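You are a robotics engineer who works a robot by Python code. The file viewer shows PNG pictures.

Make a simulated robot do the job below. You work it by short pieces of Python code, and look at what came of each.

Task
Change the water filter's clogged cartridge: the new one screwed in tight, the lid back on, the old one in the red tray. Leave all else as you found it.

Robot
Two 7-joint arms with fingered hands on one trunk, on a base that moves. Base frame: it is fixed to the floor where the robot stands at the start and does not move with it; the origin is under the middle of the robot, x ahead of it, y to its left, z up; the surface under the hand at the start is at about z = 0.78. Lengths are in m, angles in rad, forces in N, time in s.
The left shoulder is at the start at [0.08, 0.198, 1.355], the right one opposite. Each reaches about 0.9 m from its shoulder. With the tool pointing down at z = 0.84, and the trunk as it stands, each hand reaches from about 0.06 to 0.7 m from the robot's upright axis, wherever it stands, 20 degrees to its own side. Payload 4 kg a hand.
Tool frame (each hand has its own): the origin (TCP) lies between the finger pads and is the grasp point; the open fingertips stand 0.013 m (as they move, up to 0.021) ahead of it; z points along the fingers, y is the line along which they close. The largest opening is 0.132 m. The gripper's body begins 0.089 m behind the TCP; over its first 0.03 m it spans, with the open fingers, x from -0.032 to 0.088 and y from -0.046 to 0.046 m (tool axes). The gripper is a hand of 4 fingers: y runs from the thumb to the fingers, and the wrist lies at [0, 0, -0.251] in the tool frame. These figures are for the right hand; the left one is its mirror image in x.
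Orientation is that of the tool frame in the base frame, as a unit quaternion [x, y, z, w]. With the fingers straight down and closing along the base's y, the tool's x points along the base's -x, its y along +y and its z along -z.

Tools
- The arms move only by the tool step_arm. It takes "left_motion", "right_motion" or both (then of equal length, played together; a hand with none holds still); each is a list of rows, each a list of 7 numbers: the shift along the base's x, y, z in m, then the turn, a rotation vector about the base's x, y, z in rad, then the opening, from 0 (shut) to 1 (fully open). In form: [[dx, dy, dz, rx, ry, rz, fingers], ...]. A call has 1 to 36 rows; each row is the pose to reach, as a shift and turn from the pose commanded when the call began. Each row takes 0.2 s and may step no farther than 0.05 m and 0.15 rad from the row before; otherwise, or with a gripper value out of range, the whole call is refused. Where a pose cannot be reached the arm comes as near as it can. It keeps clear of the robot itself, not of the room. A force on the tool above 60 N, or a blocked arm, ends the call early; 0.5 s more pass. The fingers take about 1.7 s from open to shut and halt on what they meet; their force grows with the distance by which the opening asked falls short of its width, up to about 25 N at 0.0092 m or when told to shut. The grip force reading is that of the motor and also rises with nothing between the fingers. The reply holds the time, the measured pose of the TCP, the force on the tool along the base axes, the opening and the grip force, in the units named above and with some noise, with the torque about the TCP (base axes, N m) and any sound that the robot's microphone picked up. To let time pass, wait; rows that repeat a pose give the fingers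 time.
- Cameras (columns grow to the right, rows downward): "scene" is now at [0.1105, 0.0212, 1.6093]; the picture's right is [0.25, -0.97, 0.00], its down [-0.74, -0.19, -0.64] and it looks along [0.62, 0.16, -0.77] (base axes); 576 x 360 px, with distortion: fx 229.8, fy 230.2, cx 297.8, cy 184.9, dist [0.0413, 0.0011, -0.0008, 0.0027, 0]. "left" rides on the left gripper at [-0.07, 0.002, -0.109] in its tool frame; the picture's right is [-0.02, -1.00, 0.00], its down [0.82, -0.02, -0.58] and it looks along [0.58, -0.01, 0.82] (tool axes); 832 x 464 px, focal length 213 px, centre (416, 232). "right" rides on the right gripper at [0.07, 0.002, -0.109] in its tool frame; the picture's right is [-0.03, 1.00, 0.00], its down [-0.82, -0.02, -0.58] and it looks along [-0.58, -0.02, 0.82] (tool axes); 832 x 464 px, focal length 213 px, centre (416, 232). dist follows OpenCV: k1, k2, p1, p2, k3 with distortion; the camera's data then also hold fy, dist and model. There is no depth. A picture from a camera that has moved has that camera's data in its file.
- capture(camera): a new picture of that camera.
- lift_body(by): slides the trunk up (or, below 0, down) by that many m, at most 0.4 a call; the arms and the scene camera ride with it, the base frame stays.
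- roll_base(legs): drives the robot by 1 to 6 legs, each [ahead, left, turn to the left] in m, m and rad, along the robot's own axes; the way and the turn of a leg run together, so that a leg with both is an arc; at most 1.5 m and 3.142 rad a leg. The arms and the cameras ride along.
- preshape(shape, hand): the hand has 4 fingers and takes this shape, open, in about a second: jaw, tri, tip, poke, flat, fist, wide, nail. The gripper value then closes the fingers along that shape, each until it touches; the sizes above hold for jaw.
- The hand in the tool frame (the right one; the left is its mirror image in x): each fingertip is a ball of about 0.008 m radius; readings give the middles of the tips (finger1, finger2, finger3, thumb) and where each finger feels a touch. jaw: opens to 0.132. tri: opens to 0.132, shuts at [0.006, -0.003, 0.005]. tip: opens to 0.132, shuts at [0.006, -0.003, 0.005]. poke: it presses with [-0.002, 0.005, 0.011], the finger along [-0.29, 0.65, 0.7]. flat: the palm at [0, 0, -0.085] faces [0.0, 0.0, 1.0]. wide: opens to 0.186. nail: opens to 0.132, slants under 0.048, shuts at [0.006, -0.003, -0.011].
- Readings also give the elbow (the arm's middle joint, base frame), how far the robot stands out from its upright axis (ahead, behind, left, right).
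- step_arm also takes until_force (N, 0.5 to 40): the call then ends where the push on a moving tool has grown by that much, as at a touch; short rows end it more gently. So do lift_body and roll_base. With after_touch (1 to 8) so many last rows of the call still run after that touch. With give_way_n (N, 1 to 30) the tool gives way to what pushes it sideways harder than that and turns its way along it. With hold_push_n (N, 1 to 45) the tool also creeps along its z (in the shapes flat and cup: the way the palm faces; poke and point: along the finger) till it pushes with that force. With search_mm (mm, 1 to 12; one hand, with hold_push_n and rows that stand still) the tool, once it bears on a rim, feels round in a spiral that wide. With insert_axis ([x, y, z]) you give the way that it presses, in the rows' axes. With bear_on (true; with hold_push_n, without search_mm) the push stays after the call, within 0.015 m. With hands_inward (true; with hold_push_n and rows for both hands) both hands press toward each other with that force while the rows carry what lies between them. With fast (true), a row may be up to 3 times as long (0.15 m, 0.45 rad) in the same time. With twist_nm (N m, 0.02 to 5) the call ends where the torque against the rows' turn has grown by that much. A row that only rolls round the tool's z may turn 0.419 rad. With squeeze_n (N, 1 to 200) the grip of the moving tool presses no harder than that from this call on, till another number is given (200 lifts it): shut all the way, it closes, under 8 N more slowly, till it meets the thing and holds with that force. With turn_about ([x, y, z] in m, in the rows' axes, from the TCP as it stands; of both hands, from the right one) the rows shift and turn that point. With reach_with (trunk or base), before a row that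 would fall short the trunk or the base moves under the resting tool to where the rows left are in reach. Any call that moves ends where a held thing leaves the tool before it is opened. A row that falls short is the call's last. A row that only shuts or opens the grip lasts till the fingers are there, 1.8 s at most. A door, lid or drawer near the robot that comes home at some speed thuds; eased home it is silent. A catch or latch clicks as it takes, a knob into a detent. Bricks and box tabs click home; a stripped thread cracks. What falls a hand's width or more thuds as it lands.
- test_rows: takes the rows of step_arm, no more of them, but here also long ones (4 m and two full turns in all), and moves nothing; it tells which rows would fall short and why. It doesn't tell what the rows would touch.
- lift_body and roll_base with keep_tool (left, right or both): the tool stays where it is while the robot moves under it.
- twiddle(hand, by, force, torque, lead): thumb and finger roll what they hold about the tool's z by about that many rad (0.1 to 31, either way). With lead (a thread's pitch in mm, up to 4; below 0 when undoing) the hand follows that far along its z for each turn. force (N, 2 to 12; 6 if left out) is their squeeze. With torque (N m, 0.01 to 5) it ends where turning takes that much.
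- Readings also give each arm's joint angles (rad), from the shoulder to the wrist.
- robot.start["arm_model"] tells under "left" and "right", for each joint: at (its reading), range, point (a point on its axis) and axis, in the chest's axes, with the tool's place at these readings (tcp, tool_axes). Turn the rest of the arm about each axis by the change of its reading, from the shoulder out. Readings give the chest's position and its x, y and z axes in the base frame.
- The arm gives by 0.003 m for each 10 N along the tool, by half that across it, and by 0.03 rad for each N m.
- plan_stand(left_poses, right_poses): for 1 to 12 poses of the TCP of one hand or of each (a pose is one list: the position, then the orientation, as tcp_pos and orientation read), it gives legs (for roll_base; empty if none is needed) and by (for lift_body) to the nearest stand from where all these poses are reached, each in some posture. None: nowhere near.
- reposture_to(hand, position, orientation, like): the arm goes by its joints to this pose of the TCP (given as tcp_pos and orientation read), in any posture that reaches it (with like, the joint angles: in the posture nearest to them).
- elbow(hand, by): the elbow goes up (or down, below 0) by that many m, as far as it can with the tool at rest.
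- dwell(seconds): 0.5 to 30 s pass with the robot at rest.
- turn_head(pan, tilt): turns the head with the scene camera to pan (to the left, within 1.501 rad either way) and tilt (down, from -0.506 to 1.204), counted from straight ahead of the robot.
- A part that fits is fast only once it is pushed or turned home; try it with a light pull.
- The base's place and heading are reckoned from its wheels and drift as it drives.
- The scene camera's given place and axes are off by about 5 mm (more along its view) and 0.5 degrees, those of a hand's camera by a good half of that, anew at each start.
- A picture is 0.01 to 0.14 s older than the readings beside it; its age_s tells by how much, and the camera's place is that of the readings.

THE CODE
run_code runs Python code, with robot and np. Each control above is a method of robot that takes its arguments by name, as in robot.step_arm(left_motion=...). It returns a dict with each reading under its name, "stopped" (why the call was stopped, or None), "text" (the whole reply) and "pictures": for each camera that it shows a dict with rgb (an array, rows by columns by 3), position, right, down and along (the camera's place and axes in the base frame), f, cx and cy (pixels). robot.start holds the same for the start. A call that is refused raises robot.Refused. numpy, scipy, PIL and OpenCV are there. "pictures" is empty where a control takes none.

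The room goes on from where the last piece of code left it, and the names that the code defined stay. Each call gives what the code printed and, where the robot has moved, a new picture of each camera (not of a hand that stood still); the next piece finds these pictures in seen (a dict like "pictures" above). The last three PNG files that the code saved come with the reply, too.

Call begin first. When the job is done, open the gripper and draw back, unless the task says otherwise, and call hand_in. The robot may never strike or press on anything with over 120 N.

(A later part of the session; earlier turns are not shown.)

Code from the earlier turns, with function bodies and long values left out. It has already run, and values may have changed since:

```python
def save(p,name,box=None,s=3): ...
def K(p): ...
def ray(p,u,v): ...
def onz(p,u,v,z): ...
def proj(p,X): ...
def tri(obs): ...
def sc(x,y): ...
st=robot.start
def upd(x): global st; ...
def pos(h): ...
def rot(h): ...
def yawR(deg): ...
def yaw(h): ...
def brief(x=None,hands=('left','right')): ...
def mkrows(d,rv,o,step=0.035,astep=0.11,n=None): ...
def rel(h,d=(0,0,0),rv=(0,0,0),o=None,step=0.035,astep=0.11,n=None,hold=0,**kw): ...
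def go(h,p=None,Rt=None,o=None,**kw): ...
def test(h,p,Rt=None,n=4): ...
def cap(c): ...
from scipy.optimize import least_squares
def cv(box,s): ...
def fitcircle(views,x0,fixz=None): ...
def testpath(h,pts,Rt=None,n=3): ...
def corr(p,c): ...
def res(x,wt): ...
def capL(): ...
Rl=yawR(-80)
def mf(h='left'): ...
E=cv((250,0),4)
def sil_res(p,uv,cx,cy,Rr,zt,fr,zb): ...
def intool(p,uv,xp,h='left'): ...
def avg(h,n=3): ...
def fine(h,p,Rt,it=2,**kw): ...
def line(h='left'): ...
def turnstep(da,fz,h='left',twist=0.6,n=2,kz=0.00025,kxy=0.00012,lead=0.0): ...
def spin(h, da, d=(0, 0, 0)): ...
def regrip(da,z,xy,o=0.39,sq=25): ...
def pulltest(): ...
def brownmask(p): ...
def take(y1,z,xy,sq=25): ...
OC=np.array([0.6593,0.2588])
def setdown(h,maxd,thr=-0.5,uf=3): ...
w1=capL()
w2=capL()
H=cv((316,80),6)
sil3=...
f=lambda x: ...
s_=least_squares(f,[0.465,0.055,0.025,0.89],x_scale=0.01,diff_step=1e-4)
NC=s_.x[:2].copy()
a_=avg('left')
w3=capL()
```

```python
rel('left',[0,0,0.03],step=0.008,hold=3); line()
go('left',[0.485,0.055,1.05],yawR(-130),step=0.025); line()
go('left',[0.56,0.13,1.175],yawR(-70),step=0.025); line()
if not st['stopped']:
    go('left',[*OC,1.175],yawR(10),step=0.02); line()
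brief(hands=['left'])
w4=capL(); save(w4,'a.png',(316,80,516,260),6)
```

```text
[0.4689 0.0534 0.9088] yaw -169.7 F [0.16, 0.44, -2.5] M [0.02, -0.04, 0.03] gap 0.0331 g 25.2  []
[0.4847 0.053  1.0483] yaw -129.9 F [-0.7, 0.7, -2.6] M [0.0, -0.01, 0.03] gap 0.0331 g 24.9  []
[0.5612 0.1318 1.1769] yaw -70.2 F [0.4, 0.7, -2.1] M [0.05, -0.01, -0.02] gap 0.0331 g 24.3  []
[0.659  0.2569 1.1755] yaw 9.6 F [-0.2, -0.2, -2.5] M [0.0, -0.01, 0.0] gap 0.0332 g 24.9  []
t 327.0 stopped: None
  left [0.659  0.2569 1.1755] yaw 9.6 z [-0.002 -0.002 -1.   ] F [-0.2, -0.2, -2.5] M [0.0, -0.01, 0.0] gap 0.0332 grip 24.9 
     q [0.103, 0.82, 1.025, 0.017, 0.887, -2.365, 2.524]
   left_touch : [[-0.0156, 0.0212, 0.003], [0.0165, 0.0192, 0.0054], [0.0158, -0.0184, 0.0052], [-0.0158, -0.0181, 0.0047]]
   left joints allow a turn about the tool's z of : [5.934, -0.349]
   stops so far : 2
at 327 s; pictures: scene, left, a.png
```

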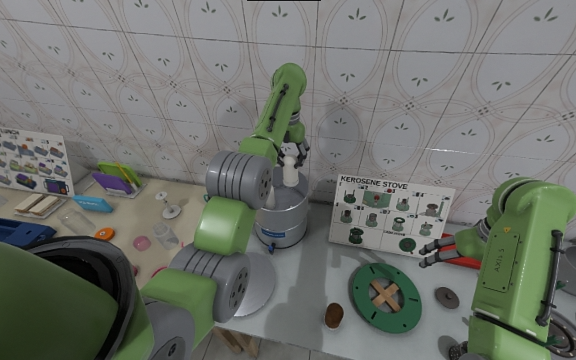

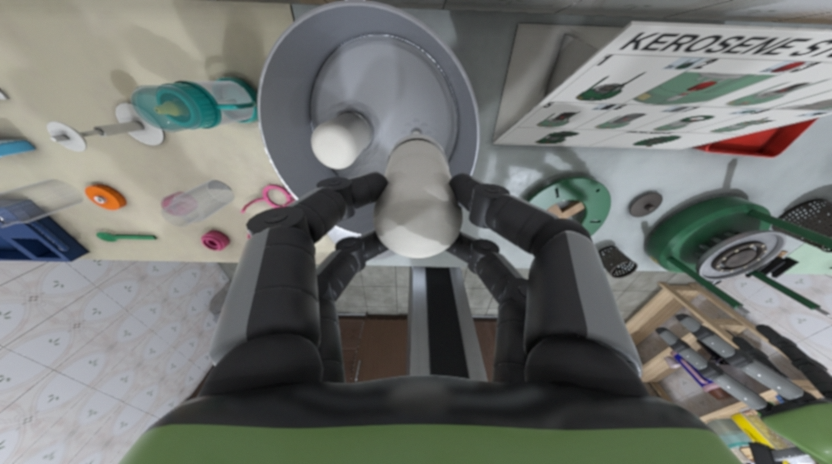

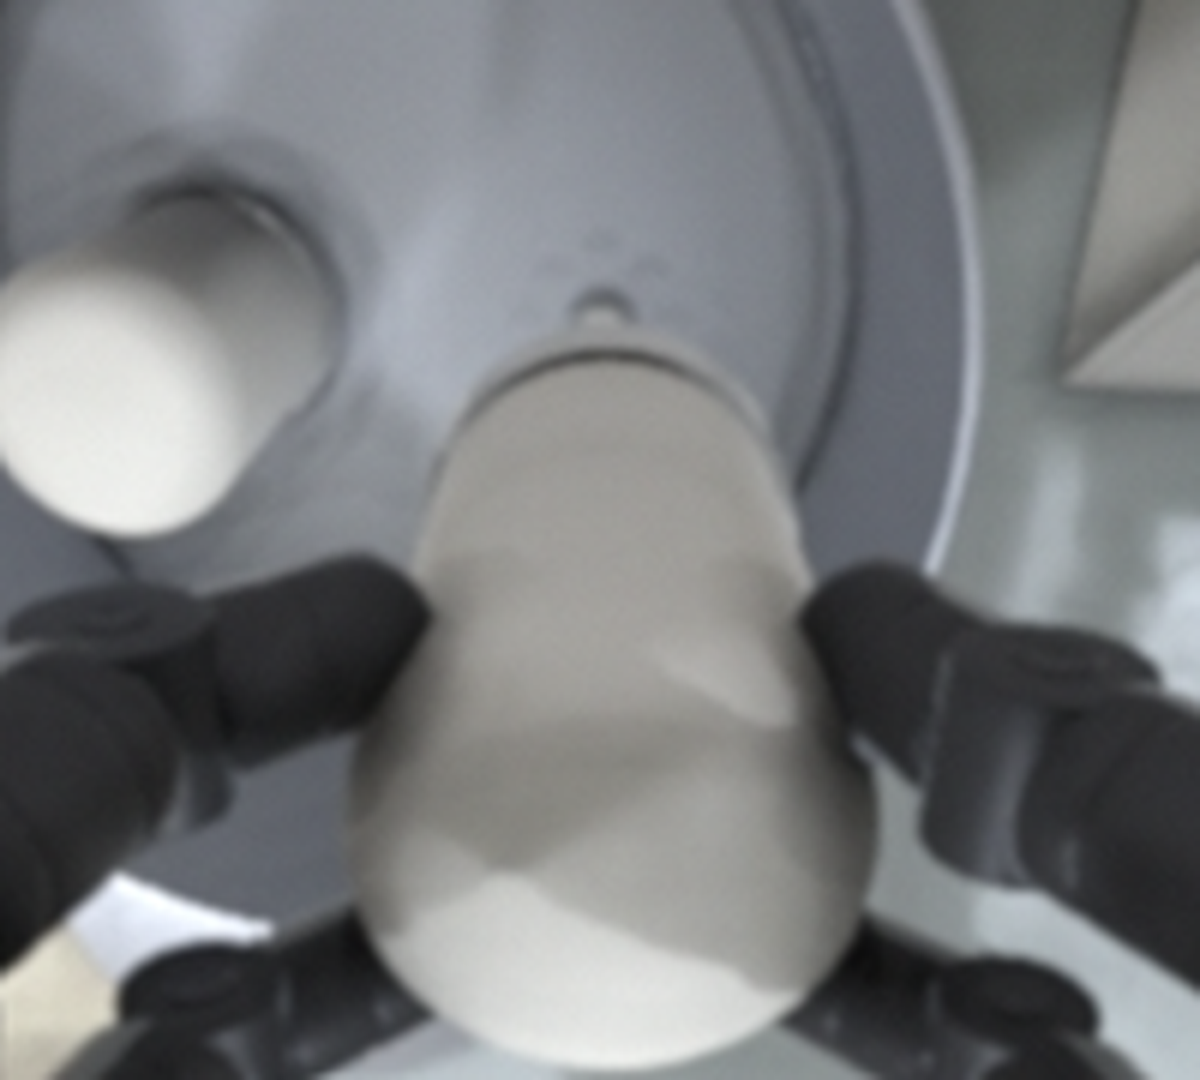

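```python
print('stud',onz(w4,*H(603,318),0.919))
Rs=yawR(20)
go('left',[*OC,1.10],Rs,step=0.015); line()
go('left',[*OC,1.045],Rs,step=0.005,until_force=3); line()
fine('left',[*OC,1.042],Rs,it=3)
w5=capL()
```

```text
stud [0.6608 0.2585 0.919 ]
[0.6591 0.2588 1.098 ] yaw 20.6 F [0.2, -0.6, -2.4] M [0.0, 0.01, 0.0] gap 0.0331 g 25.2  []
[0.6597 0.2601 1.0458] yaw 20.0 F [0.6, 0.4, -2.3] M [0.0, -0.05, -0.02] gap 0.0331 g 24.6  []
fine [0.6595 0.2594 1.0425] [ 0.0016  0.0023 -1.    ] [-0.145 -0.035 -2.78 ]
at 338 s; pictures: scene, left
```

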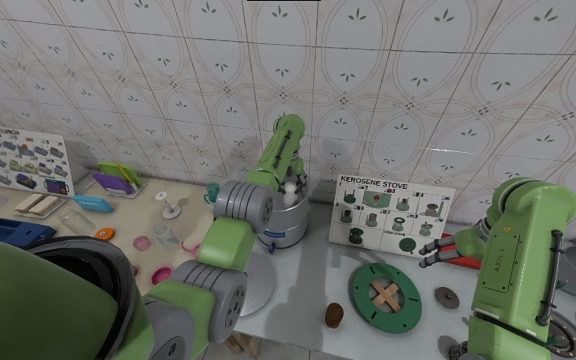

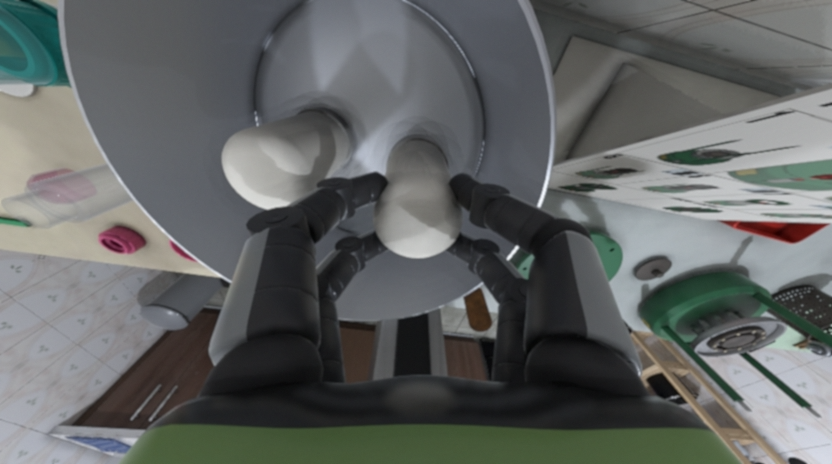

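```python
for i in range(14):
    p_=pos('left'); 
    rel('left',[0.4*(OC[0]-p_[0]),0.4*(OC[1]-p_[1]),-0.002],n=1,hold=4); line()
    if mf()[2]>-0.8 or np.hypot(*mf()[:2])>3: break
```

```text
[0.6596 0.2596 1.0403] yaw 19.6 F [0.05, 0.09, -2.74] M [0.01, 0.0, 0.02] gap 0.033 g 24.8  []
[0.6587 0.2592 1.0392] yaw 19.6 F [0.02, -0.36, -2.32] M [0.01, -0.02, -0.02] gap 0.033 g 25.2  []
[0.66   0.2592 1.036 ] yaw 19.6 F [-0.14, 0.27, -2.6] M [0.0, -0.01, 0.01] gap 0.033 g 24.9  []
[0.6587 0.2585 1.035 ] yaw 19.6 F [-0.26, -0.18, -2.72] M [0.02, 0.0, -0.03] gap 0.033 g 25.7  []
[0.6586 0.2574 1.0321] yaw 19.6 F [-0.04, 0.1, -2.72] M [-0.03, 0.01, -0.02] gap 0.033 g 24.1  []
[0.6603 0.2582 1.0298] yaw 19.6 F [0.19, -0.11, -2.69] M [-0.05, -0.03, -0.03] gap 0.033 g 25.1  []
[0.6593 0.2586 1.0278] yaw 19.6 F [-0.11, 0.27, -2.52] M [0.03, 0.0, 0.01] gap 0.033 g 25.1  []
[0.6584 0.2579 1.0258] yaw 19.6 F [0.04, -0.32, -2.34] M [-0.01, 0.02, -0.01] gap 0.033 g 25.6  []
[0.6592 0.2594 1.0245] yaw 19.5 F [-0.52, -1.0, -2.66] M [-0.12, 0.04, 0.0] gap 0.0335 g 25.2  []
[0.659  0.2585 1.0229] yaw 19.5 F [-0.47, -1.88, -2.05] M [-0.2, 0.04, -0.02] gap 0.0335 g 24.3  []
[0.6598 0.2594 1.0222] yaw 19.5 F [-0.77, -3.38, -1.49] M [-0.01, 0.01, 0.0] gap 0.0333 g 25.1  []
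at 355 s; pictures: scene, left
```

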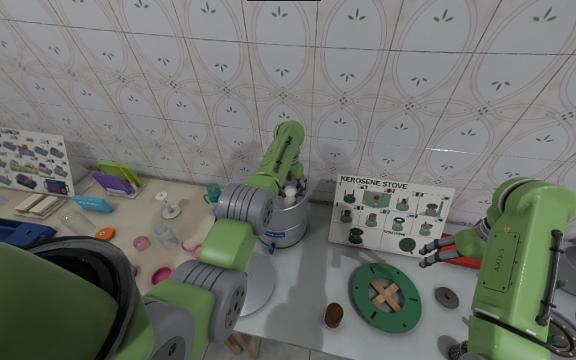

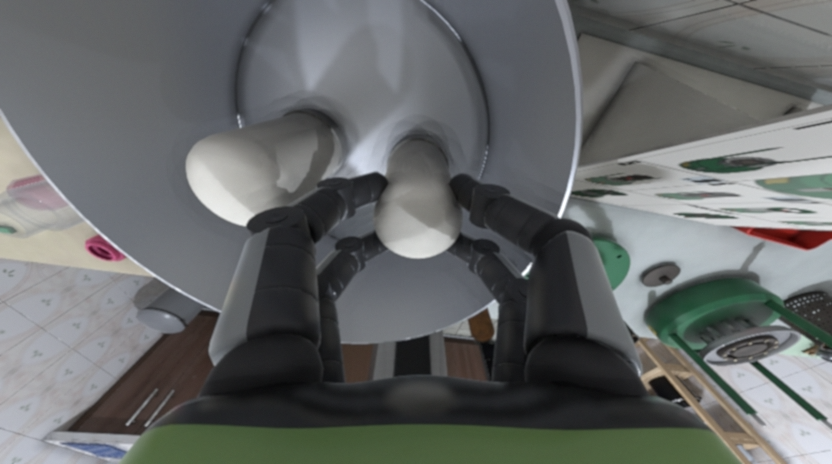

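```python
for i in range(4):
    F_=mf(); rel('left',[0.00015*F_[0],0.00015*F_[1],-0.0006 if F_[2]<1.5 else 0],n=1,hold=4); line()
print('turn')
z0=pos('left')[2]
for i in range(6):
    turnstep(-0.3,2.0,lead=0.002,twist=0.2)
    if st['stopped'] or np.hypot(*mf()[:2])>8: break
```

```text
[0.6597 0.2592 1.0221] yaw 19.5 F [1.07, -1.47, 1.22] M [0.01, -0.02, -0.04] gap 0.0333 g 25.2  []
[0.6598 0.2592 1.0221] yaw 19.5 F [0.29, -1.7, 2.31] M [0.05, 0.01, 0.03] gap 0.0333 g 25.2  []
[0.6598 0.2592 1.0221] yaw 19.5 F [-0.36, -1.73, 2.14] M [0.0, 0.02, 0.0] gap 0.0333 g 24.5  []
[0.6598 0.2591 1.022 ] yaw 19.5 F [1.24, 0.65, 2.57] M [0.05, -0.03, -0.02] gap 0.0333 g 25.0  []
turn
[0.6596 0.2592 1.0219] yaw 2.3 F [-0.84, 0.56, 3.22] M [-0.03, 0.02, 0.02] gap 0.0334 g 25.2  []
[0.6594 0.2595 1.0219] yaw -14.5 F [-0.74, -0.35, 3.01] M [-0.03, -0.05, -0.01] gap 0.0334 g 25.6  []
[0.6593 0.2597 1.0218] yaw -31.7 F [-0.8, -1.26, 2.14] M [0.0, -0.04, 0.0] gap 0.0334 g 24.7  []
[0.6606 0.2583 1.0219] yaw -49.2 F [1.14, 1.27, 2.18] M [0.0, -0.02, 0.01] gap 0.0333 g 25.0  []
[0.6607 0.2586 1.0218] yaw -66.0 F [-0.57, 1.75, 3.24] M [-0.01, -0.03, 0.04] gap 0.0334 g 25.0  []
[0.6607 0.2588 1.0217] yaw -83.7 F [1.02, 1.85, 2.65] M [0.02, -0.01, 0.04] gap 0.0333 g 24.8  []
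at 370 s; pictures: scene, left
```

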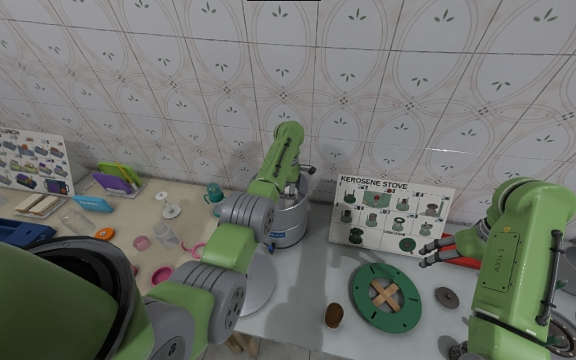

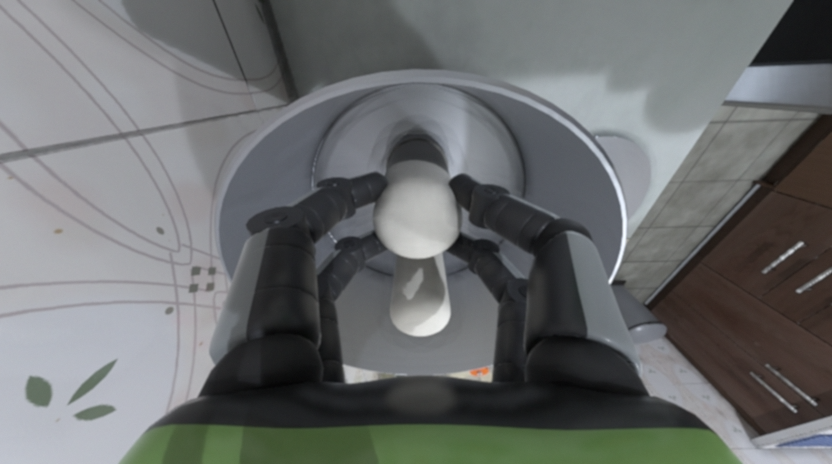

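```python
for i in range(11):
    turnstep(-0.3,2.0,lead=0.002,twist=0.2)
    if st['stopped'] or np.hypot(*mf()[:2])>8: break
print('pull')
n=0
for i in range(6):
    rel('left',[0,0,0.001],n=1,hold=4); line(); n+=1
    if mf()[2]<-5.5: break
caught=mf()[2]<-5.5; print(caught)
rel('left',[0,0,-0.001*n+0.0005],n=1,hold=4); line(); brief(hands=['left'])
```

```text
[0.6595 0.26   1.02  ] yaw -100.6 F [2.21, 2.28, 0.78] M [0.06, -0.01, -0.01] gap 0.0333 g 24.9  []
[0.6598 0.2601 1.0198] yaw -117.9 F [-0.5, 1.18, 2.88] M [0.0, -0.02, 0.06] gap 0.0334 g 25.8  []
[0.6593 0.2608 1.0203] yaw -135.2 F [-1.0, 1.03, 2.98] M [0.0, 0.05, 0.04] gap 0.0334 g 24.7  []
[0.6594 0.2609 1.0203] yaw -152.3 F [2.41, -0.55, 0.11] M [-0.01, -0.02, -0.01] gap 0.0334 g 24.9  []
[0.6597 0.2608 1.0201] yaw -169.2 F [2.42, -0.68, 2.06] M [-0.02, -0.02, 0.03] gap 0.0334 g 25.5  []
[0.6617 0.2589 1.0203] yaw 173.6 F [1.86, 0.83, 2.83] M [-0.01, 0.0, 0.06] gap 0.0334 g 25.0  []
[0.6618 0.2588 1.0202] yaw 156.3 F [2.55, 0.03, 2.46] M [-0.03, -0.03, -0.02] gap 0.0334 g 24.7  []
[0.6619 0.2585 1.0201] yaw 139.1 F [2.44, -0.31, 2.95] M [0.03, -0.02, 0.02] gap 0.0334 g 24.5  []
[0.6617 0.2591 1.0205] yaw 121.6 F [0.96, -1.42, 3.1] M [0.01, -0.05, 0.05] gap 0.0334 g 24.8  []
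[0.6617 0.2589 1.0206] yaw 104.4 F [-0.78, -2.38, -0.27] M [-0.03, -0.02, 0.02] gap 0.0332 g 25.0  []
[0.6616 0.2587 1.0204] yaw 87.4 F [-1.54, -1.83, 1.8] M [0.01, -0.01, 0.03] gap 0.0332 g 25.4  []
pull
[0.6616 0.2587 1.0205] yaw 87.6 F [-1.52, -1.93, 0.12] M [-0.05, -0.05, 0.01] gap 0.0332 g 24.6  []
[0.6616 0.2587 1.0206] yaw 87.6 F [-1.32, -2.22, -2.14] M [-0.04, -0.06, -0.01] gap 0.0332 g 25.0  []
[0.6615 0.2587 1.0206] yaw 87.6 F [-1.02, -2.28, -3.78] M [-0.01, -0.06, 0.04] gap 0.0332 g 24.9  []
[0.6615 0.2586 1.0207] yaw 87.5 F [-0.97, -2.64, -6.07] M [-0.05, -0.06, -0.02] gap 0.0332 g 25.0  []
True
[0.6615 0.2586 1.0205] yaw 87.5 F [-1.67, -2.17, -1.1] M [-0.04, -0.01, -0.05] gap 0.0332 g 24.8  []
t 394.4 stopped: None
  left [0.6615 0.2586 1.0205] yaw 87.5 z [-0.004  0.004 -1.   ] F [-1.8, -2.8, -0.5] M [-0.04, -0.01, -0.05] gap 0.0332 grip 24.8 
     q [0.105, 0.73, 0.337, 0.75, 0.829, -2.288, -2.457]
   left_mean force : [-1.67, -2.17, -1.1]
   left_touch : [[-0.016, 0.0208, 0.0042], [0.0167, 0.0196, 0.0045], [0.0156, -0.0189, 0.0048], [-0.0164, -0.0188, 0.0037]]
   right_mean force : [0.17, -0.07, -0.09]
   left joints allow a turn about the tool's z of : [0.524, -5.585]
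   stops so far : 2
at 394 s; pictures: scene, left
```

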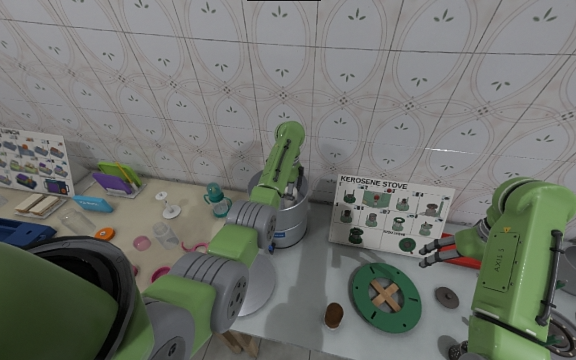

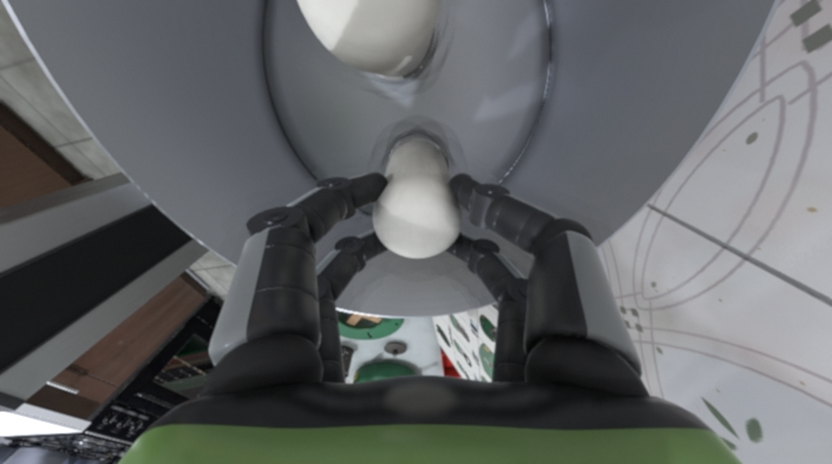

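```python
total=292
OC=np.array([0.6597,0.2590])
def stroke(z,nsteps=17):
    global total
    if not regrip(np.radians((20-yaw('left'))%360),z,OC): return 'blocked'
    for i in range(nsteps):
        y0=yaw('left')
        turnstep(-0.3,1.5,lead=0.002,twist=0.15)
        total+=(y0-yaw('left')+180)%360-180
        if st['stopped'] or np.hypot(*mf()[:2])>8 or st['left_moment'][2]>0.14: return 'stop'
    return 'ok'
print(stroke(1.020),total)
```

```text
fine [0.6585 0.2576 1.0453] [ 0.  0. -1.] [-0.245  0.095 -0.175]
fine [0.6607 0.2595 1.0193] [-0.0004  0.002  -1.    ] [ 0.    -0.09  -0.105]
[0.6609 0.2593 1.0187] yaw 20.3 F [-0.17, -0.36, 0.22] M [0.0, -0.01, -0.02] gap 0.035 g 18.8  []
[[-0.0149, 0.0193, 0.0039], [0.0161, 0.0198, 0.0047], [0.0148, -0.0207, 0.005], [-0.0155, -0.0199, 0.0045]]
[0.6602 0.2597 1.0179] yaw 3.1 F [-1.68, -1.95, -0.29] M [-0.01, 0.03, 0.02] gap 0.0346 g 24.6  []
[0.6603 0.2596 1.0178] yaw -13.8 F [0.25, -1.19, -0.21] M [-0.04, -0.03, 0.04] gap 0.0346 g 24.8  []
[0.6603 0.2594 1.0177] yaw -31.2 F [2.2, -1.15, -0.14] M [-0.03, -0.03, 0.05] gap 0.0349 g 24.9  []
[0.6604 0.2592 1.0175] yaw -48.5 F [2.22, -1.2, 1.81] M [-0.05, 0.01, 0.02] gap 0.0346 g 25.6  []
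[0.6612 0.2593 1.0185] yaw -65.9 F [-0.41, -2.16, 2.11] M [0.07, 0.03, 0.03] gap 0.035 g 24.9  []
[0.6611 0.2591 1.0184] yaw -82.8 F [-1.08, -2.11, 2.28] M [0.05, 0.0, 0.05] gap 0.035 g 25.1  []
[0.661  0.2589 1.0184] yaw -99.7 F [-1.46, -2.1, 2.34] M [0.0, 0.01, -0.01] gap 0.035 g 24.8  []
[0.6607 0.2579 1.0177] yaw -117.2 F [-1.64, 0.33, 1.74] M [0.04, -0.02, -0.01] gap 0.035 g 24.7  []
[0.6605 0.2578 1.0176] yaw -134.4 F [-2.09, 0.2, 2.21] M [0.02, -0.02, 0.02] gap 0.035 g 24.7  []
[0.6603 0.2578 1.0177] yaw -151.6 F [-2.41, 0.75, -0.18] M [0.03, -0.04, 0.01] gap 0.0347 g 24.6  []
[0.6618 0.2572 1.017 ] yaw -168.4 F [-3.47, 1.03, 1.69] M [0.0, -0.03, 0.04] gap 0.0347 g 24.7  []
[0.6615 0.2574 1.0169] yaw 174.2 F [0.26, 1.33, 1.7] M [0.02, -0.08, 0.0] gap 0.0347 g 25.2  []
[0.6614 0.2576 1.0169] yaw 156.9 F [1.96, 0.89, 0.39] M [0.03, -0.08, 0.02] gap 0.0347 g 24.8  []
[0.6594 0.2593 1.0173] yaw 139.8 F [-0.26, -0.94, 2.93] M [0.0, -0.04, 0.01] gap 0.0347 g 24.7  []
[0.6595 0.2595 1.0174] yaw 122.6 F [-0.54, 0.06, 0.27] M [-0.02, -0.02, -0.02] gap 0.0347 g 25.3  []
[0.6595 0.2595 1.0174] yaw 105.2 F [0.48, 1.68, 0.23] M [-0.06, -0.05, 0.04] gap 0.0354 g 17.4  []
[0.6597 0.2597 1.0171] yaw 88.1 F [-1.03, 0.86, 2.56] M [-0.01, 0.03, -0.01] gap 0.0349 g 25.1  []
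ok 584.2266254371498
at 438 s; pictures: scene
```

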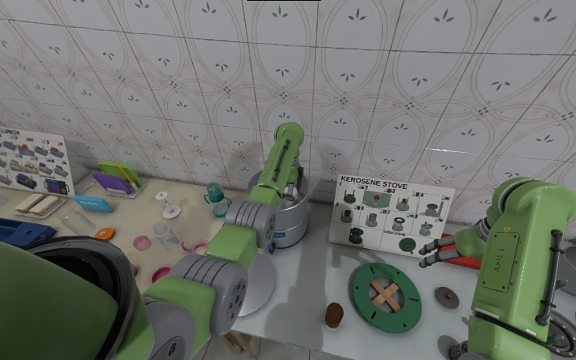

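```python
print(stroke(1.019),total)
```

```text
fine [0.6619 0.2607 1.044 ] [-0.0009 -0.0063 -1.    ] [ 0.015 -0.1   -0.05 ]
fine [0.6593 0.2583 1.0202] [ 0.0032  0.0046 -1.    ] [-0.025 -0.145 -0.22 ]
[0.6592 0.2593 1.0187] yaw 20.4 F [0.32, -0.86, 0.17] M [0.01, 0.01, -0.04] gap 0.0337 g 20.9  []
[[-0.0145, 0.0212, 0.0036], [0.0164, 0.0203, 0.0053], [0.014, -0.02, 0.0049], [-0.0158, -0.0198, 0.0051]]
[0.6592 0.2595 1.0184] yaw 3.0 F [-1.81, -2.12, 0.29] M [0.0, 0.01, 0.03] gap 0.0337 g 25.9  []
[0.6592 0.2594 1.0183] yaw -14.2 F [-1.88, -1.2, 0.15] M [0.06, 0.01, 0.04] gap 0.0342 g 24.5  []
[0.6592 0.2595 1.0182] yaw -31.3 F [-0.99, -1.3, -0.07] M [-0.03, -0.01, 0.02] gap 0.0342 g 25.3  []
[0.6597 0.259  1.0198] yaw -48.4 F [0.38, 1.22, 1.28] M [-0.03, -0.04, 0.03] gap 0.0339 g 25.9  []
[0.6598 0.2591 1.0197] yaw -65.5 F [-0.66, 1.8, 3.29] M [0.02, -0.02, 0.02] gap 0.0339 g 25.5  []
[0.6597 0.2592 1.0197] yaw -82.9 F [0.88, 1.67, 0.31] M [-0.01, -0.05, 0.04] gap 0.0335 g 25.1  []
[0.6597 0.2593 1.0197] yaw -100.1 F [1.21, 1.69, -0.14] M [0.03, -0.02, 0.01] gap 0.0332 g 24.3  []
[0.6597 0.2593 1.0195] yaw -117.3 F [1.03, 1.82, 2.43] M [0.02, 0.02, 0.01] gap 0.0332 g 24.7  []
[0.6597 0.2594 1.0195] yaw -134.4 F [0.96, 0.51, 0.68] M [0.0, 0.01, 0.04] gap 0.0333 g 24.9  []
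[0.6597 0.2594 1.0194] yaw -151.6 F [0.95, 1.89, 2.25] M [-0.01, 0.02, 0.0] gap 0.0333 g 24.8  []
[0.6599 0.2595 1.0194] yaw -168.9 F [-1.6, 0.73, 0.79] M [0.01, 0.02, 0.0] gap 0.0333 g 25.5  []
[0.6601 0.2587 1.0195] yaw 174.0 F [1.81, -0.73, 0.01] M [-0.01, 0.03, -0.02] gap 0.0333 g 25.1  []
[0.6603 0.2587 1.0193] yaw 157.0 F [0.25, -1.71, 2.11] M [0.05, -0.01, -0.01] gap 0.0333 g 24.7  []
[0.6604 0.2588 1.0192] yaw 139.8 F [-0.92, -1.64, 2.14] M [0.04, 0.02, 0.0] gap 0.0333 g 24.8  []
[0.6603 0.2587 1.0191] yaw 122.4 F [1.77, -1.39, 2.22] M [0.04, -0.03, 0.04] gap 0.0332 g 24.8  []
[0.6604 0.2585 1.019 ] yaw 105.1 F [1.62, 0.76, 2.29] M [0.02, -0.06, -0.02] gap 0.0333 g 24.9  []
[0.6604 0.2585 1.019 ] yaw 88.2 F [1.68, 1.02, 0.49] M [0.01, -0.05, 0.03] gap 0.0332 g 24.9  []
ok 876.403502323506
at 482 s; pictures: scene
```

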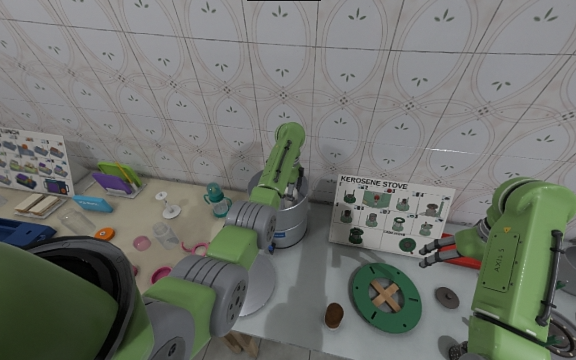

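```python
r_=stroke(1.0175,nsteps=7); print(r_,total)
def finestep(da,twist=0.3):
    global total
    y0=yaw('left'); turnstep(-da,1.0,lead=0.002,twist=twist); total+=(y0-yaw('left')+180)%360-180
    a_=avg('left',2); print('    total %.1f  Mz %.3f'%(total,a_[3][2])); return a_[3][2]
if r_=='ok':
    for i in range(22):
        m_=finestep(0.1)
        if st['stopped'] or m_>0.2: break
```

```text
fine [0.6588 0.2589 1.0429] [ 0.0075  0.0034 -1.    ] [ 0.05  -0.01   0.045]
fine [0.6594 0.2593 1.0171] [-0.0039 -0.0007 -1.    ] [-0.435 -0.19  -0.02 ]
[0.6599 0.2585 1.0171] yaw 20.3 F [-0.09, -0.6, -0.15] M [0.01, -0.02, 0.01] gap 0.0346 g 17.5  []
[[-0.0152, 0.0208, 0.0058], [0.0147, 0.0197, 0.0044], [0.0151, -0.0197, 0.0055], [-0.0168, -0.0198, 0.0048]]
[0.6598 0.2585 1.0169] yaw 3.1 F [-0.26, 1.16, 0.15] M [0.05, -0.05, -0.01] gap 0.0346 g 22.5  []
[0.6598 0.258  1.0168] yaw -14.1 F [-2.2, 2.4, 0.13] M [0.0, -0.01, 0.0] gap 0.0341 g 25.1  []
[0.6597 0.2582 1.0168] yaw -31.3 F [0.13, 4.12, 0.24] M [0.08, -0.07, 0.03] gap 0.0339 g 25.2  []
[0.6598 0.2584 1.0167] yaw -48.5 F [0.75, 1.81, 0.39] M [0.0, -0.02, -0.03] gap 0.0339 g 24.5  []
[0.6599 0.2585 1.0165] yaw -65.9 F [1.05, 2.17, 1.7] M [-0.04, -0.04, -0.01] gap 0.0339 g 25.5  []
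[0.6598 0.2594 1.0153] yaw -82.9 F [1.98, 2.01, 0.98] M [0.01, -0.03, 0.06] gap 0.0339 g 25.4  []
[0.66   0.2595 1.0152] yaw -100.0 F [1.96, 1.7, 0.6] M [-0.01, -0.04, 0.04] gap 0.0339 g 25.1  []
ok 996.663150088403
[0.6601 0.2595 1.0151] yaw -105.7 F [1.25, 1.94, 2.29] M [0.0, 0.0, 0.05] gap 0.0339 g 24.7  []
    total 1002.4  Mz 0.005
[0.6602 0.2594 1.0151] yaw -111.6 F [2.11, 2.26, 1.29] M [0.0, 0.0, 0.04] gap 0.0342 g 25.1  []
    total 1008.3  Mz 0.050
[0.6603 0.2594 1.0151] yaw -117.1 F [1.81, 2.4, 0.83] M [-0.01, 0.02, 0.03] gap 0.0342 g 24.8  []
    total 1013.8  Mz 0.015
[0.6602 0.2595 1.015 ] yaw -123.3 F [2.6, 0.26, 0.76] M [0.0, 0.06, 0.01] gap 0.0338 g 25.0  []
    total 1020.0  Mz 0.045
[0.66   0.26   1.0151] yaw -128.9 F [-0.38, -1.37, 1.39] M [-0.01, 0.08, 0.0] gap 0.0343 g 24.8  []
    total 1025.6  Mz 0.020
[0.6601 0.26   1.015 ] yaw -134.6 F [-1.34, -1.7, 1.6] M [0.03, 0.09, 0.02] gap 0.0345 g 24.9  []
    total 1031.3  Mz 0.015
[0.6601 0.2599 1.0149] yaw -140.3 F [-0.65, 0.11, 2.5] M [0.12, 0.08, 0.03] gap 0.0346 g 24.5  []
    total 1037.0  Mz 0.025
[0.6599 0.2601 1.015 ] yaw -145.7 F [2.17, -0.44, 0.53] M [0.07, -0.04, 0.04] gap 0.0346 g 23.5  []
    total 1042.4  Mz 0.020
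[0.6602 0.2599 1.0147] yaw -151.6 F [-0.92, -0.1, 1.79] M [0.05, 0.0, 0.0] gap 0.0352 g 25.1  []
    total 1048.3  Mz 0.005
[0.6603 0.2599 1.0149] yaw -157.2 F [-1.5, -0.41, -0.15] M [0.07, 0.04, 0.04] gap 0.035 g 17.9  []
    total 1053.8  Mz 0.020
[0.6602 0.26   1.0146] yaw -163.1 F [-0.56, -1.34, 2.05] M [-0.01, 0.01, 0.08] gap 0.0351 g 25.1  []
    total 1059.8  Mz 0.130
[0.6601 0.2599 1.0147] yaw -168.9 F [2.24, -0.59, 0.25] M [0.02, 0.01, 0.14] gap 0.0351 g 25.4  []
    total 1065.5  Mz 0.180
[0.6602 0.2597 1.0146] yaw -174.4 F [1.39, 1.17, 2.13] M [-0.01, -0.04, 0.2] gap 0.0351 g 25.2  []
    total 1071.1  Mz 0.205
at 545 s; pictures: scene, left
```

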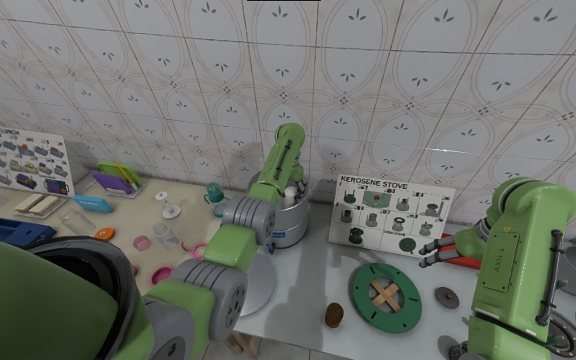

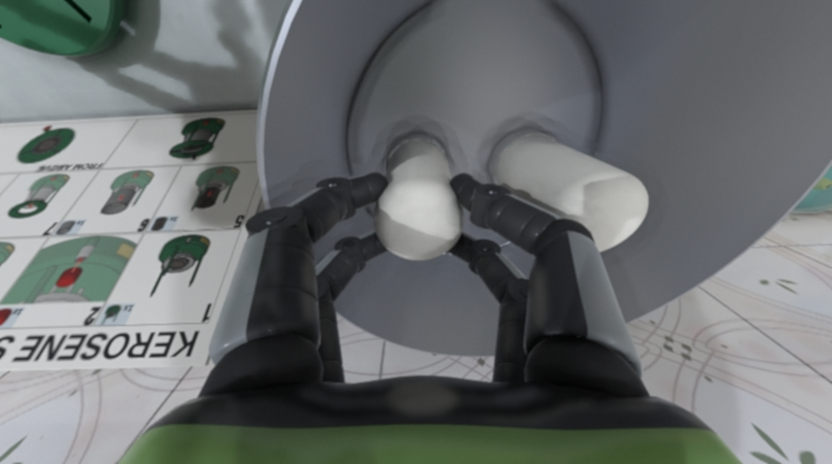

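```python
ref_s=cap('right')
for i in range(12):
    m_=finestep(0.04,twist=0.25)
    if st['stopped'] or m_>0.36: break
print(st['text'])
```

```text
[0.6602 0.2598 1.0146] yaw -176.4 F [1.98, 1.44, 0.34] M [0.09, -0.01, 0.27] gap 0.0354 g 25.0  []
    total 1073.1  Mz 0.245
[0.6603 0.2599 1.0146] yaw -178.9 F [-0.97, -1.26, -0.01] M [0.0, 0.0, 0.27] gap 0.0354 g 25.6  []
    total 1075.5  Mz 0.285
[0.6605 0.2594 1.0154] yaw 179.2 F [-1.68, -1.62, 1.98] M [0.03, -0.03, 0.27] gap 0.0349 g 24.8  []
    total 1077.5  Mz 0.290
[0.6604 0.2592 1.0155] yaw 176.9 F [0.97, 0.33, -0.04] M [-0.01, -0.04, 0.29] gap 0.0349 g 24.9  []
    total 1079.8  Mz 0.295
[0.6605 0.2593 1.0154] yaw 174.4 F [-0.21, -1.27, 2.47] M [0.01, 0.01, 0.25] gap 0.0349 g 25.5  []
    total 1082.3  Mz 0.295
[0.6605 0.2592 1.0155] yaw 173.6 F [-2.31, 0.32, 0.36] M [-0.03, -0.01, 0.35] gap 0.0349 g 25.4 stopped in row 3 (left hand): the torque grew by the amount asked; the commanded pose is now the measured one []
    total 1083.1  Mz 0.355
[0.6606 0.2592 1.0155] yaw 173.2 F [-2.46, 0.14, 0.29] M [0.04, 0.02, 0.4] gap 0.0352 g 24.9 stopped in row 3 (left hand): the torque grew by the amount asked; the commanded pose is now the measured one []
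    total 1083.5  Mz 0.410
time: 562.8
left_tcp_pos: [0.6606, 0.2592, 1.0155]
left_orientation: [0.998, -0.059, -0.001, -0.001]
left_wrist_force: [-2.4, -0.4, 0.1]
left_mean force: [-2.87, 0.16, -0.15]
left_moment: [0.01, -0.04, 0.41]
left_finger_gap: 0.0352
left_grip_force: 25.0
left_shape: jaw
left_fingertips: [[-0.0182, 0.0247, 0.0048], [0.0184, 0.0232, 0.0043], [0.018, -0.0235, 0.0042], [-0.0188, -0.023, 0.0036]]
left_touch: [[-0.0149, 0.0222, 0.0039], [0.0139, 0.0202, 0.0043], [0.0157, -0.0203, 0.0042], [-0.0161, -0.0195, 0.0038]]
left_joint angles: [0.105, 0.674, 0.543, 0.52, 0.745, -2.157, -1.044]
left_elbow: [0.3545, 0.2241, 1.2535]
right_tcp_pos: [0.497, -0.2515, 1.1013]
right_orientation: [0.0, 1.0, 0.0, -0.001]
right_wrist_force: [0.0, -0.1, 0.8]
right_mean force: [-0.1, 0.14, -0.16]
right_moment: [-0.02, -0.02, 0.02]
right_finger_gap: 0.1317
right_grip_force: 0.1
right_shape: jaw
right_fingertips: [[0.0178, 0.0737, 0.005], [-0.0182, 0.0743, 0.0048], [-0.0176, -0.0739, 0.0049], [0.0178, -0.0735, 0.004]]
right_joint angles: [0.131, -0.253, 1.625, 0.667, 1.925, 2.775, 0.223]
right_elbow: [0.208, -0.212, 1.2507]
trunk travel left (down, up): [-0.819, 0.021]
robot x, y, heading: [-0.0019, -0.0009, 0.0]
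stands out: [0.721, 0.275, 0.326, 0.335]
chest position: [0.0037, 0.0012, 1.4087]
chest axes: [[1.0, 0.0, -0.0024], [0.0, 1.0, -0.0001], [0.0024, 0.0001, 1.0]]
head pan, tilt: [0.351, 0.801]
stops so far: 2
at 563 s; pictures: scene, left
```

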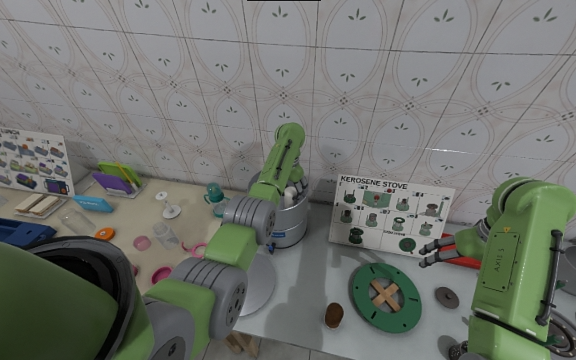

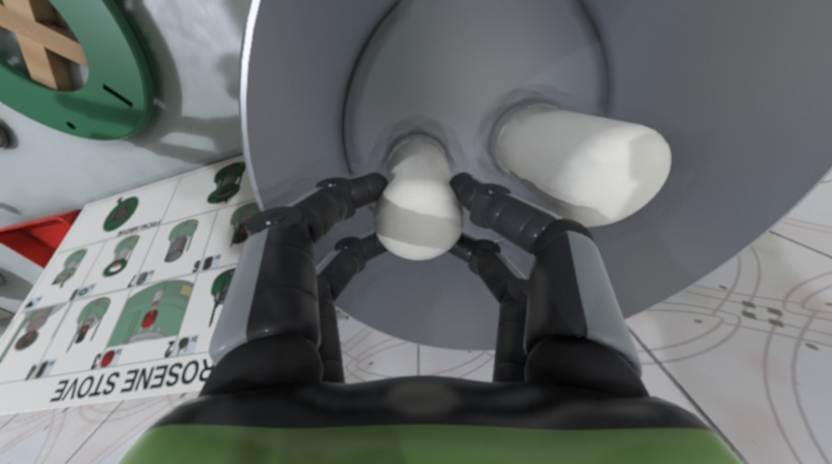

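```python
rel('left',[0,0,0.0],o=0.37,n=1,hold=1); line()
rel('left',[0,0,0.045],step=0.01); line()
go('left',[0.645,0.30,1.12],yawR(-170),o=0.7); u1=capL()
save(u1,'a.png',(250,0,590,280),4)
r8=cap('right'); save(np.hstack([ref_s['rgb'][80:360,580:832],r8['rgb'][80:360,580:832]]),'b.png',None,3)
save(cap('scene'),'c.png',(220,140,360,270),6)
```

```text
[0.6611 0.2594 1.015 ] yaw 172.4 F [-1.12, 0.05, 0.23] M [-0.01, -0.02, 0.0] gap 0.0487 g 0.1  []
[0.6598 0.26   1.0583] yaw 172.4 F [0.5, -0.1, 0.6] M [-0.01, -0.01, 0.04] gap 0.0485 g 0.1  []
at 567 s; pictures: scene, left, a.png, b.png, c.png
```

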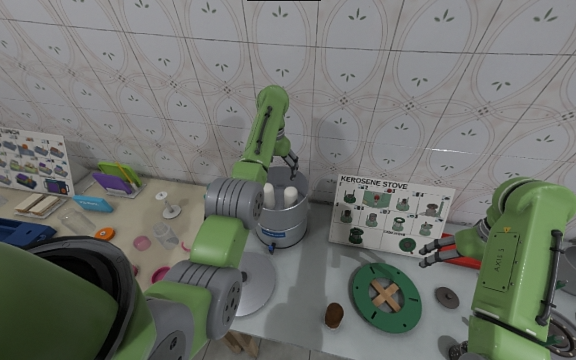

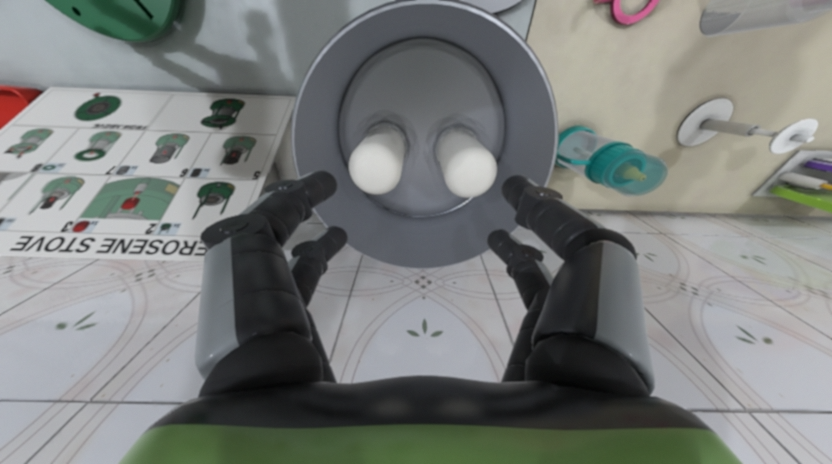

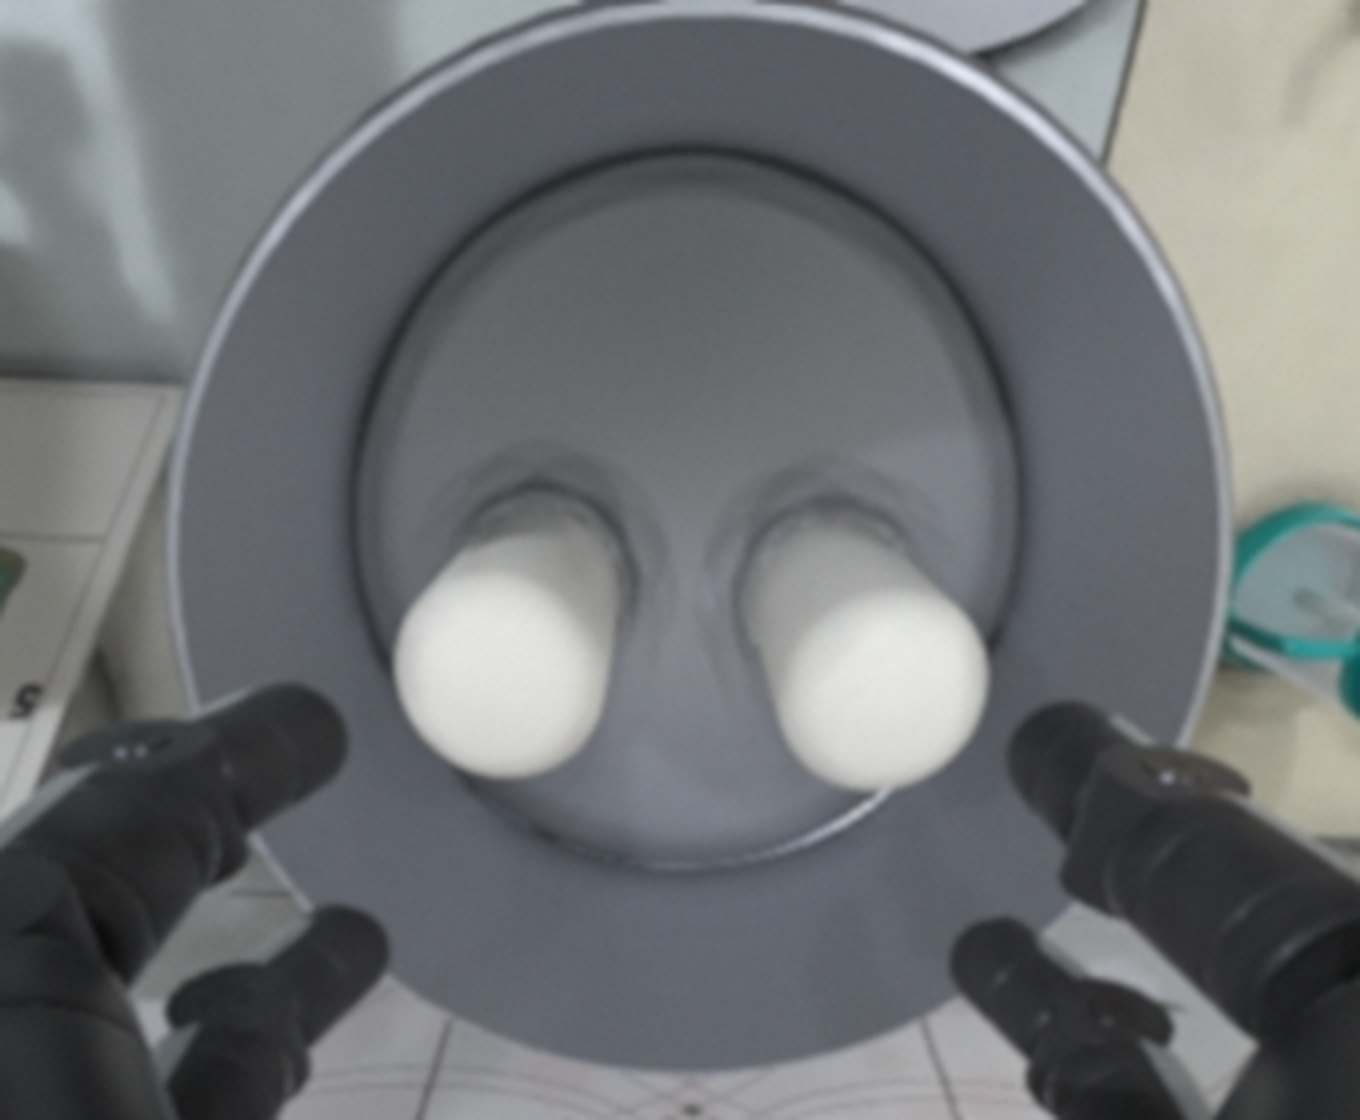

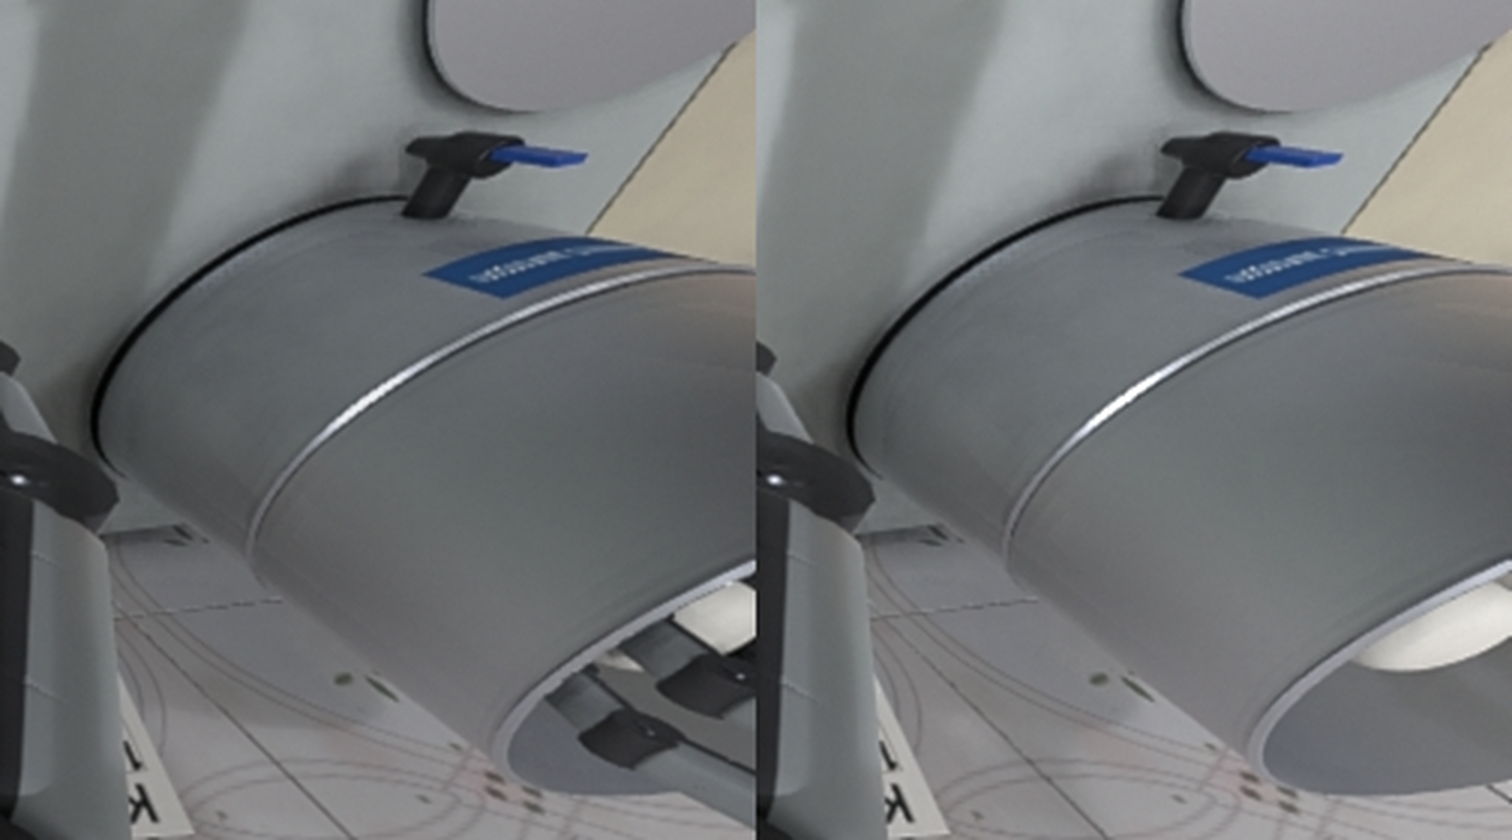

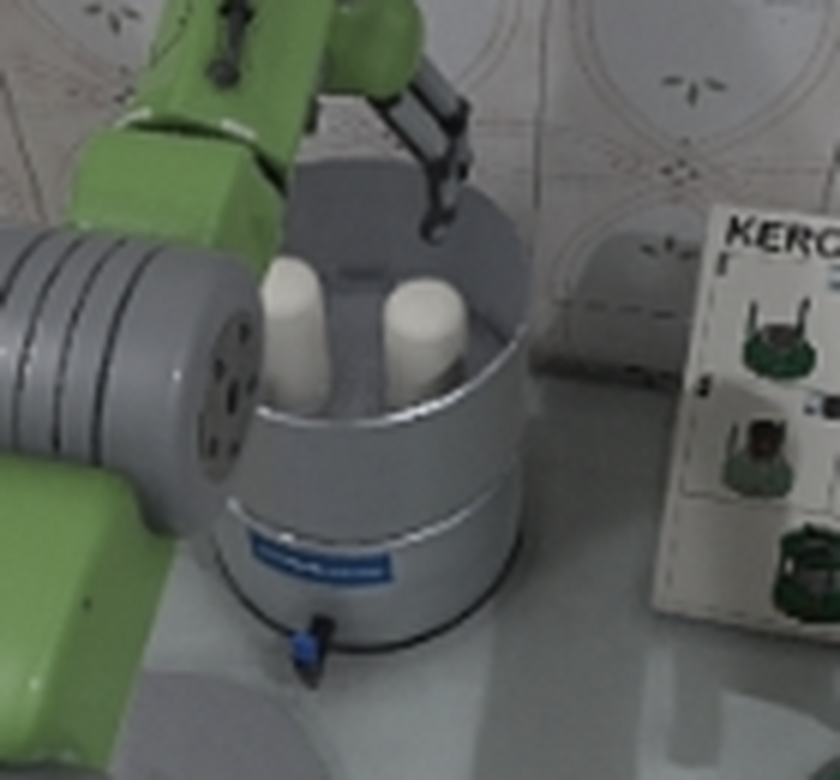

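```python
print('rim',fitcircle([(u1,[E(*q) for q in [(167,540),(1232,530),(700,1071),(320,165),(1100,160),(450,1020),(925,1018)]])],[0.65,0.307,0.114],fixz=1.039))
go('left',[0.52,0.38,1.13],Rl,o=0.5); line()
for p in ([0.43,0.43,1.07],[0.40,0.39,0.95],[0.375,0.345,0.876]):
    go('left',p,Rl,step=0.025); line()
    if st['stopped']: break
u2=capL(); print(proj(u2,[0.371,0.3405,0.8275])); save(u2,'a.png',(316,100,516,280),5)
```

```text
rim (array([0.6522, 0.3057, 0.1147]), array([ 0.    ,  0.0003, -0.0013, -0.0008,  0.0004,  0.0015, -0.0001]))
[0.5201 0.3797 1.1287] yaw -80.0 F [-0.4, 0.2, -0.4] M [0.0, -0.01, 0.01] gap 0.0655 g 0.1  []
[0.4318 0.4314 1.0699] yaw -79.7 F [-0.4, 0.7, 0.0] M [0.02, 0.01, 0.04] gap 0.0656 g 0.1  []
[0.3989 0.3895 0.9512] yaw -80.2 F [-0.2, 0.4, -0.8] M [0.04, 0.03, 0.0] gap 0.0656 g 0.1  []
[0.3752 0.3456 0.8758] yaw -80.0 F [0.2, -0.2, 0.4] M [0.01, -0.05, -0.03] gap 0.0656 g 0.1  []
[[426.0776 181.2926]]
at 576 s; pictures: scene, left, a.png
```

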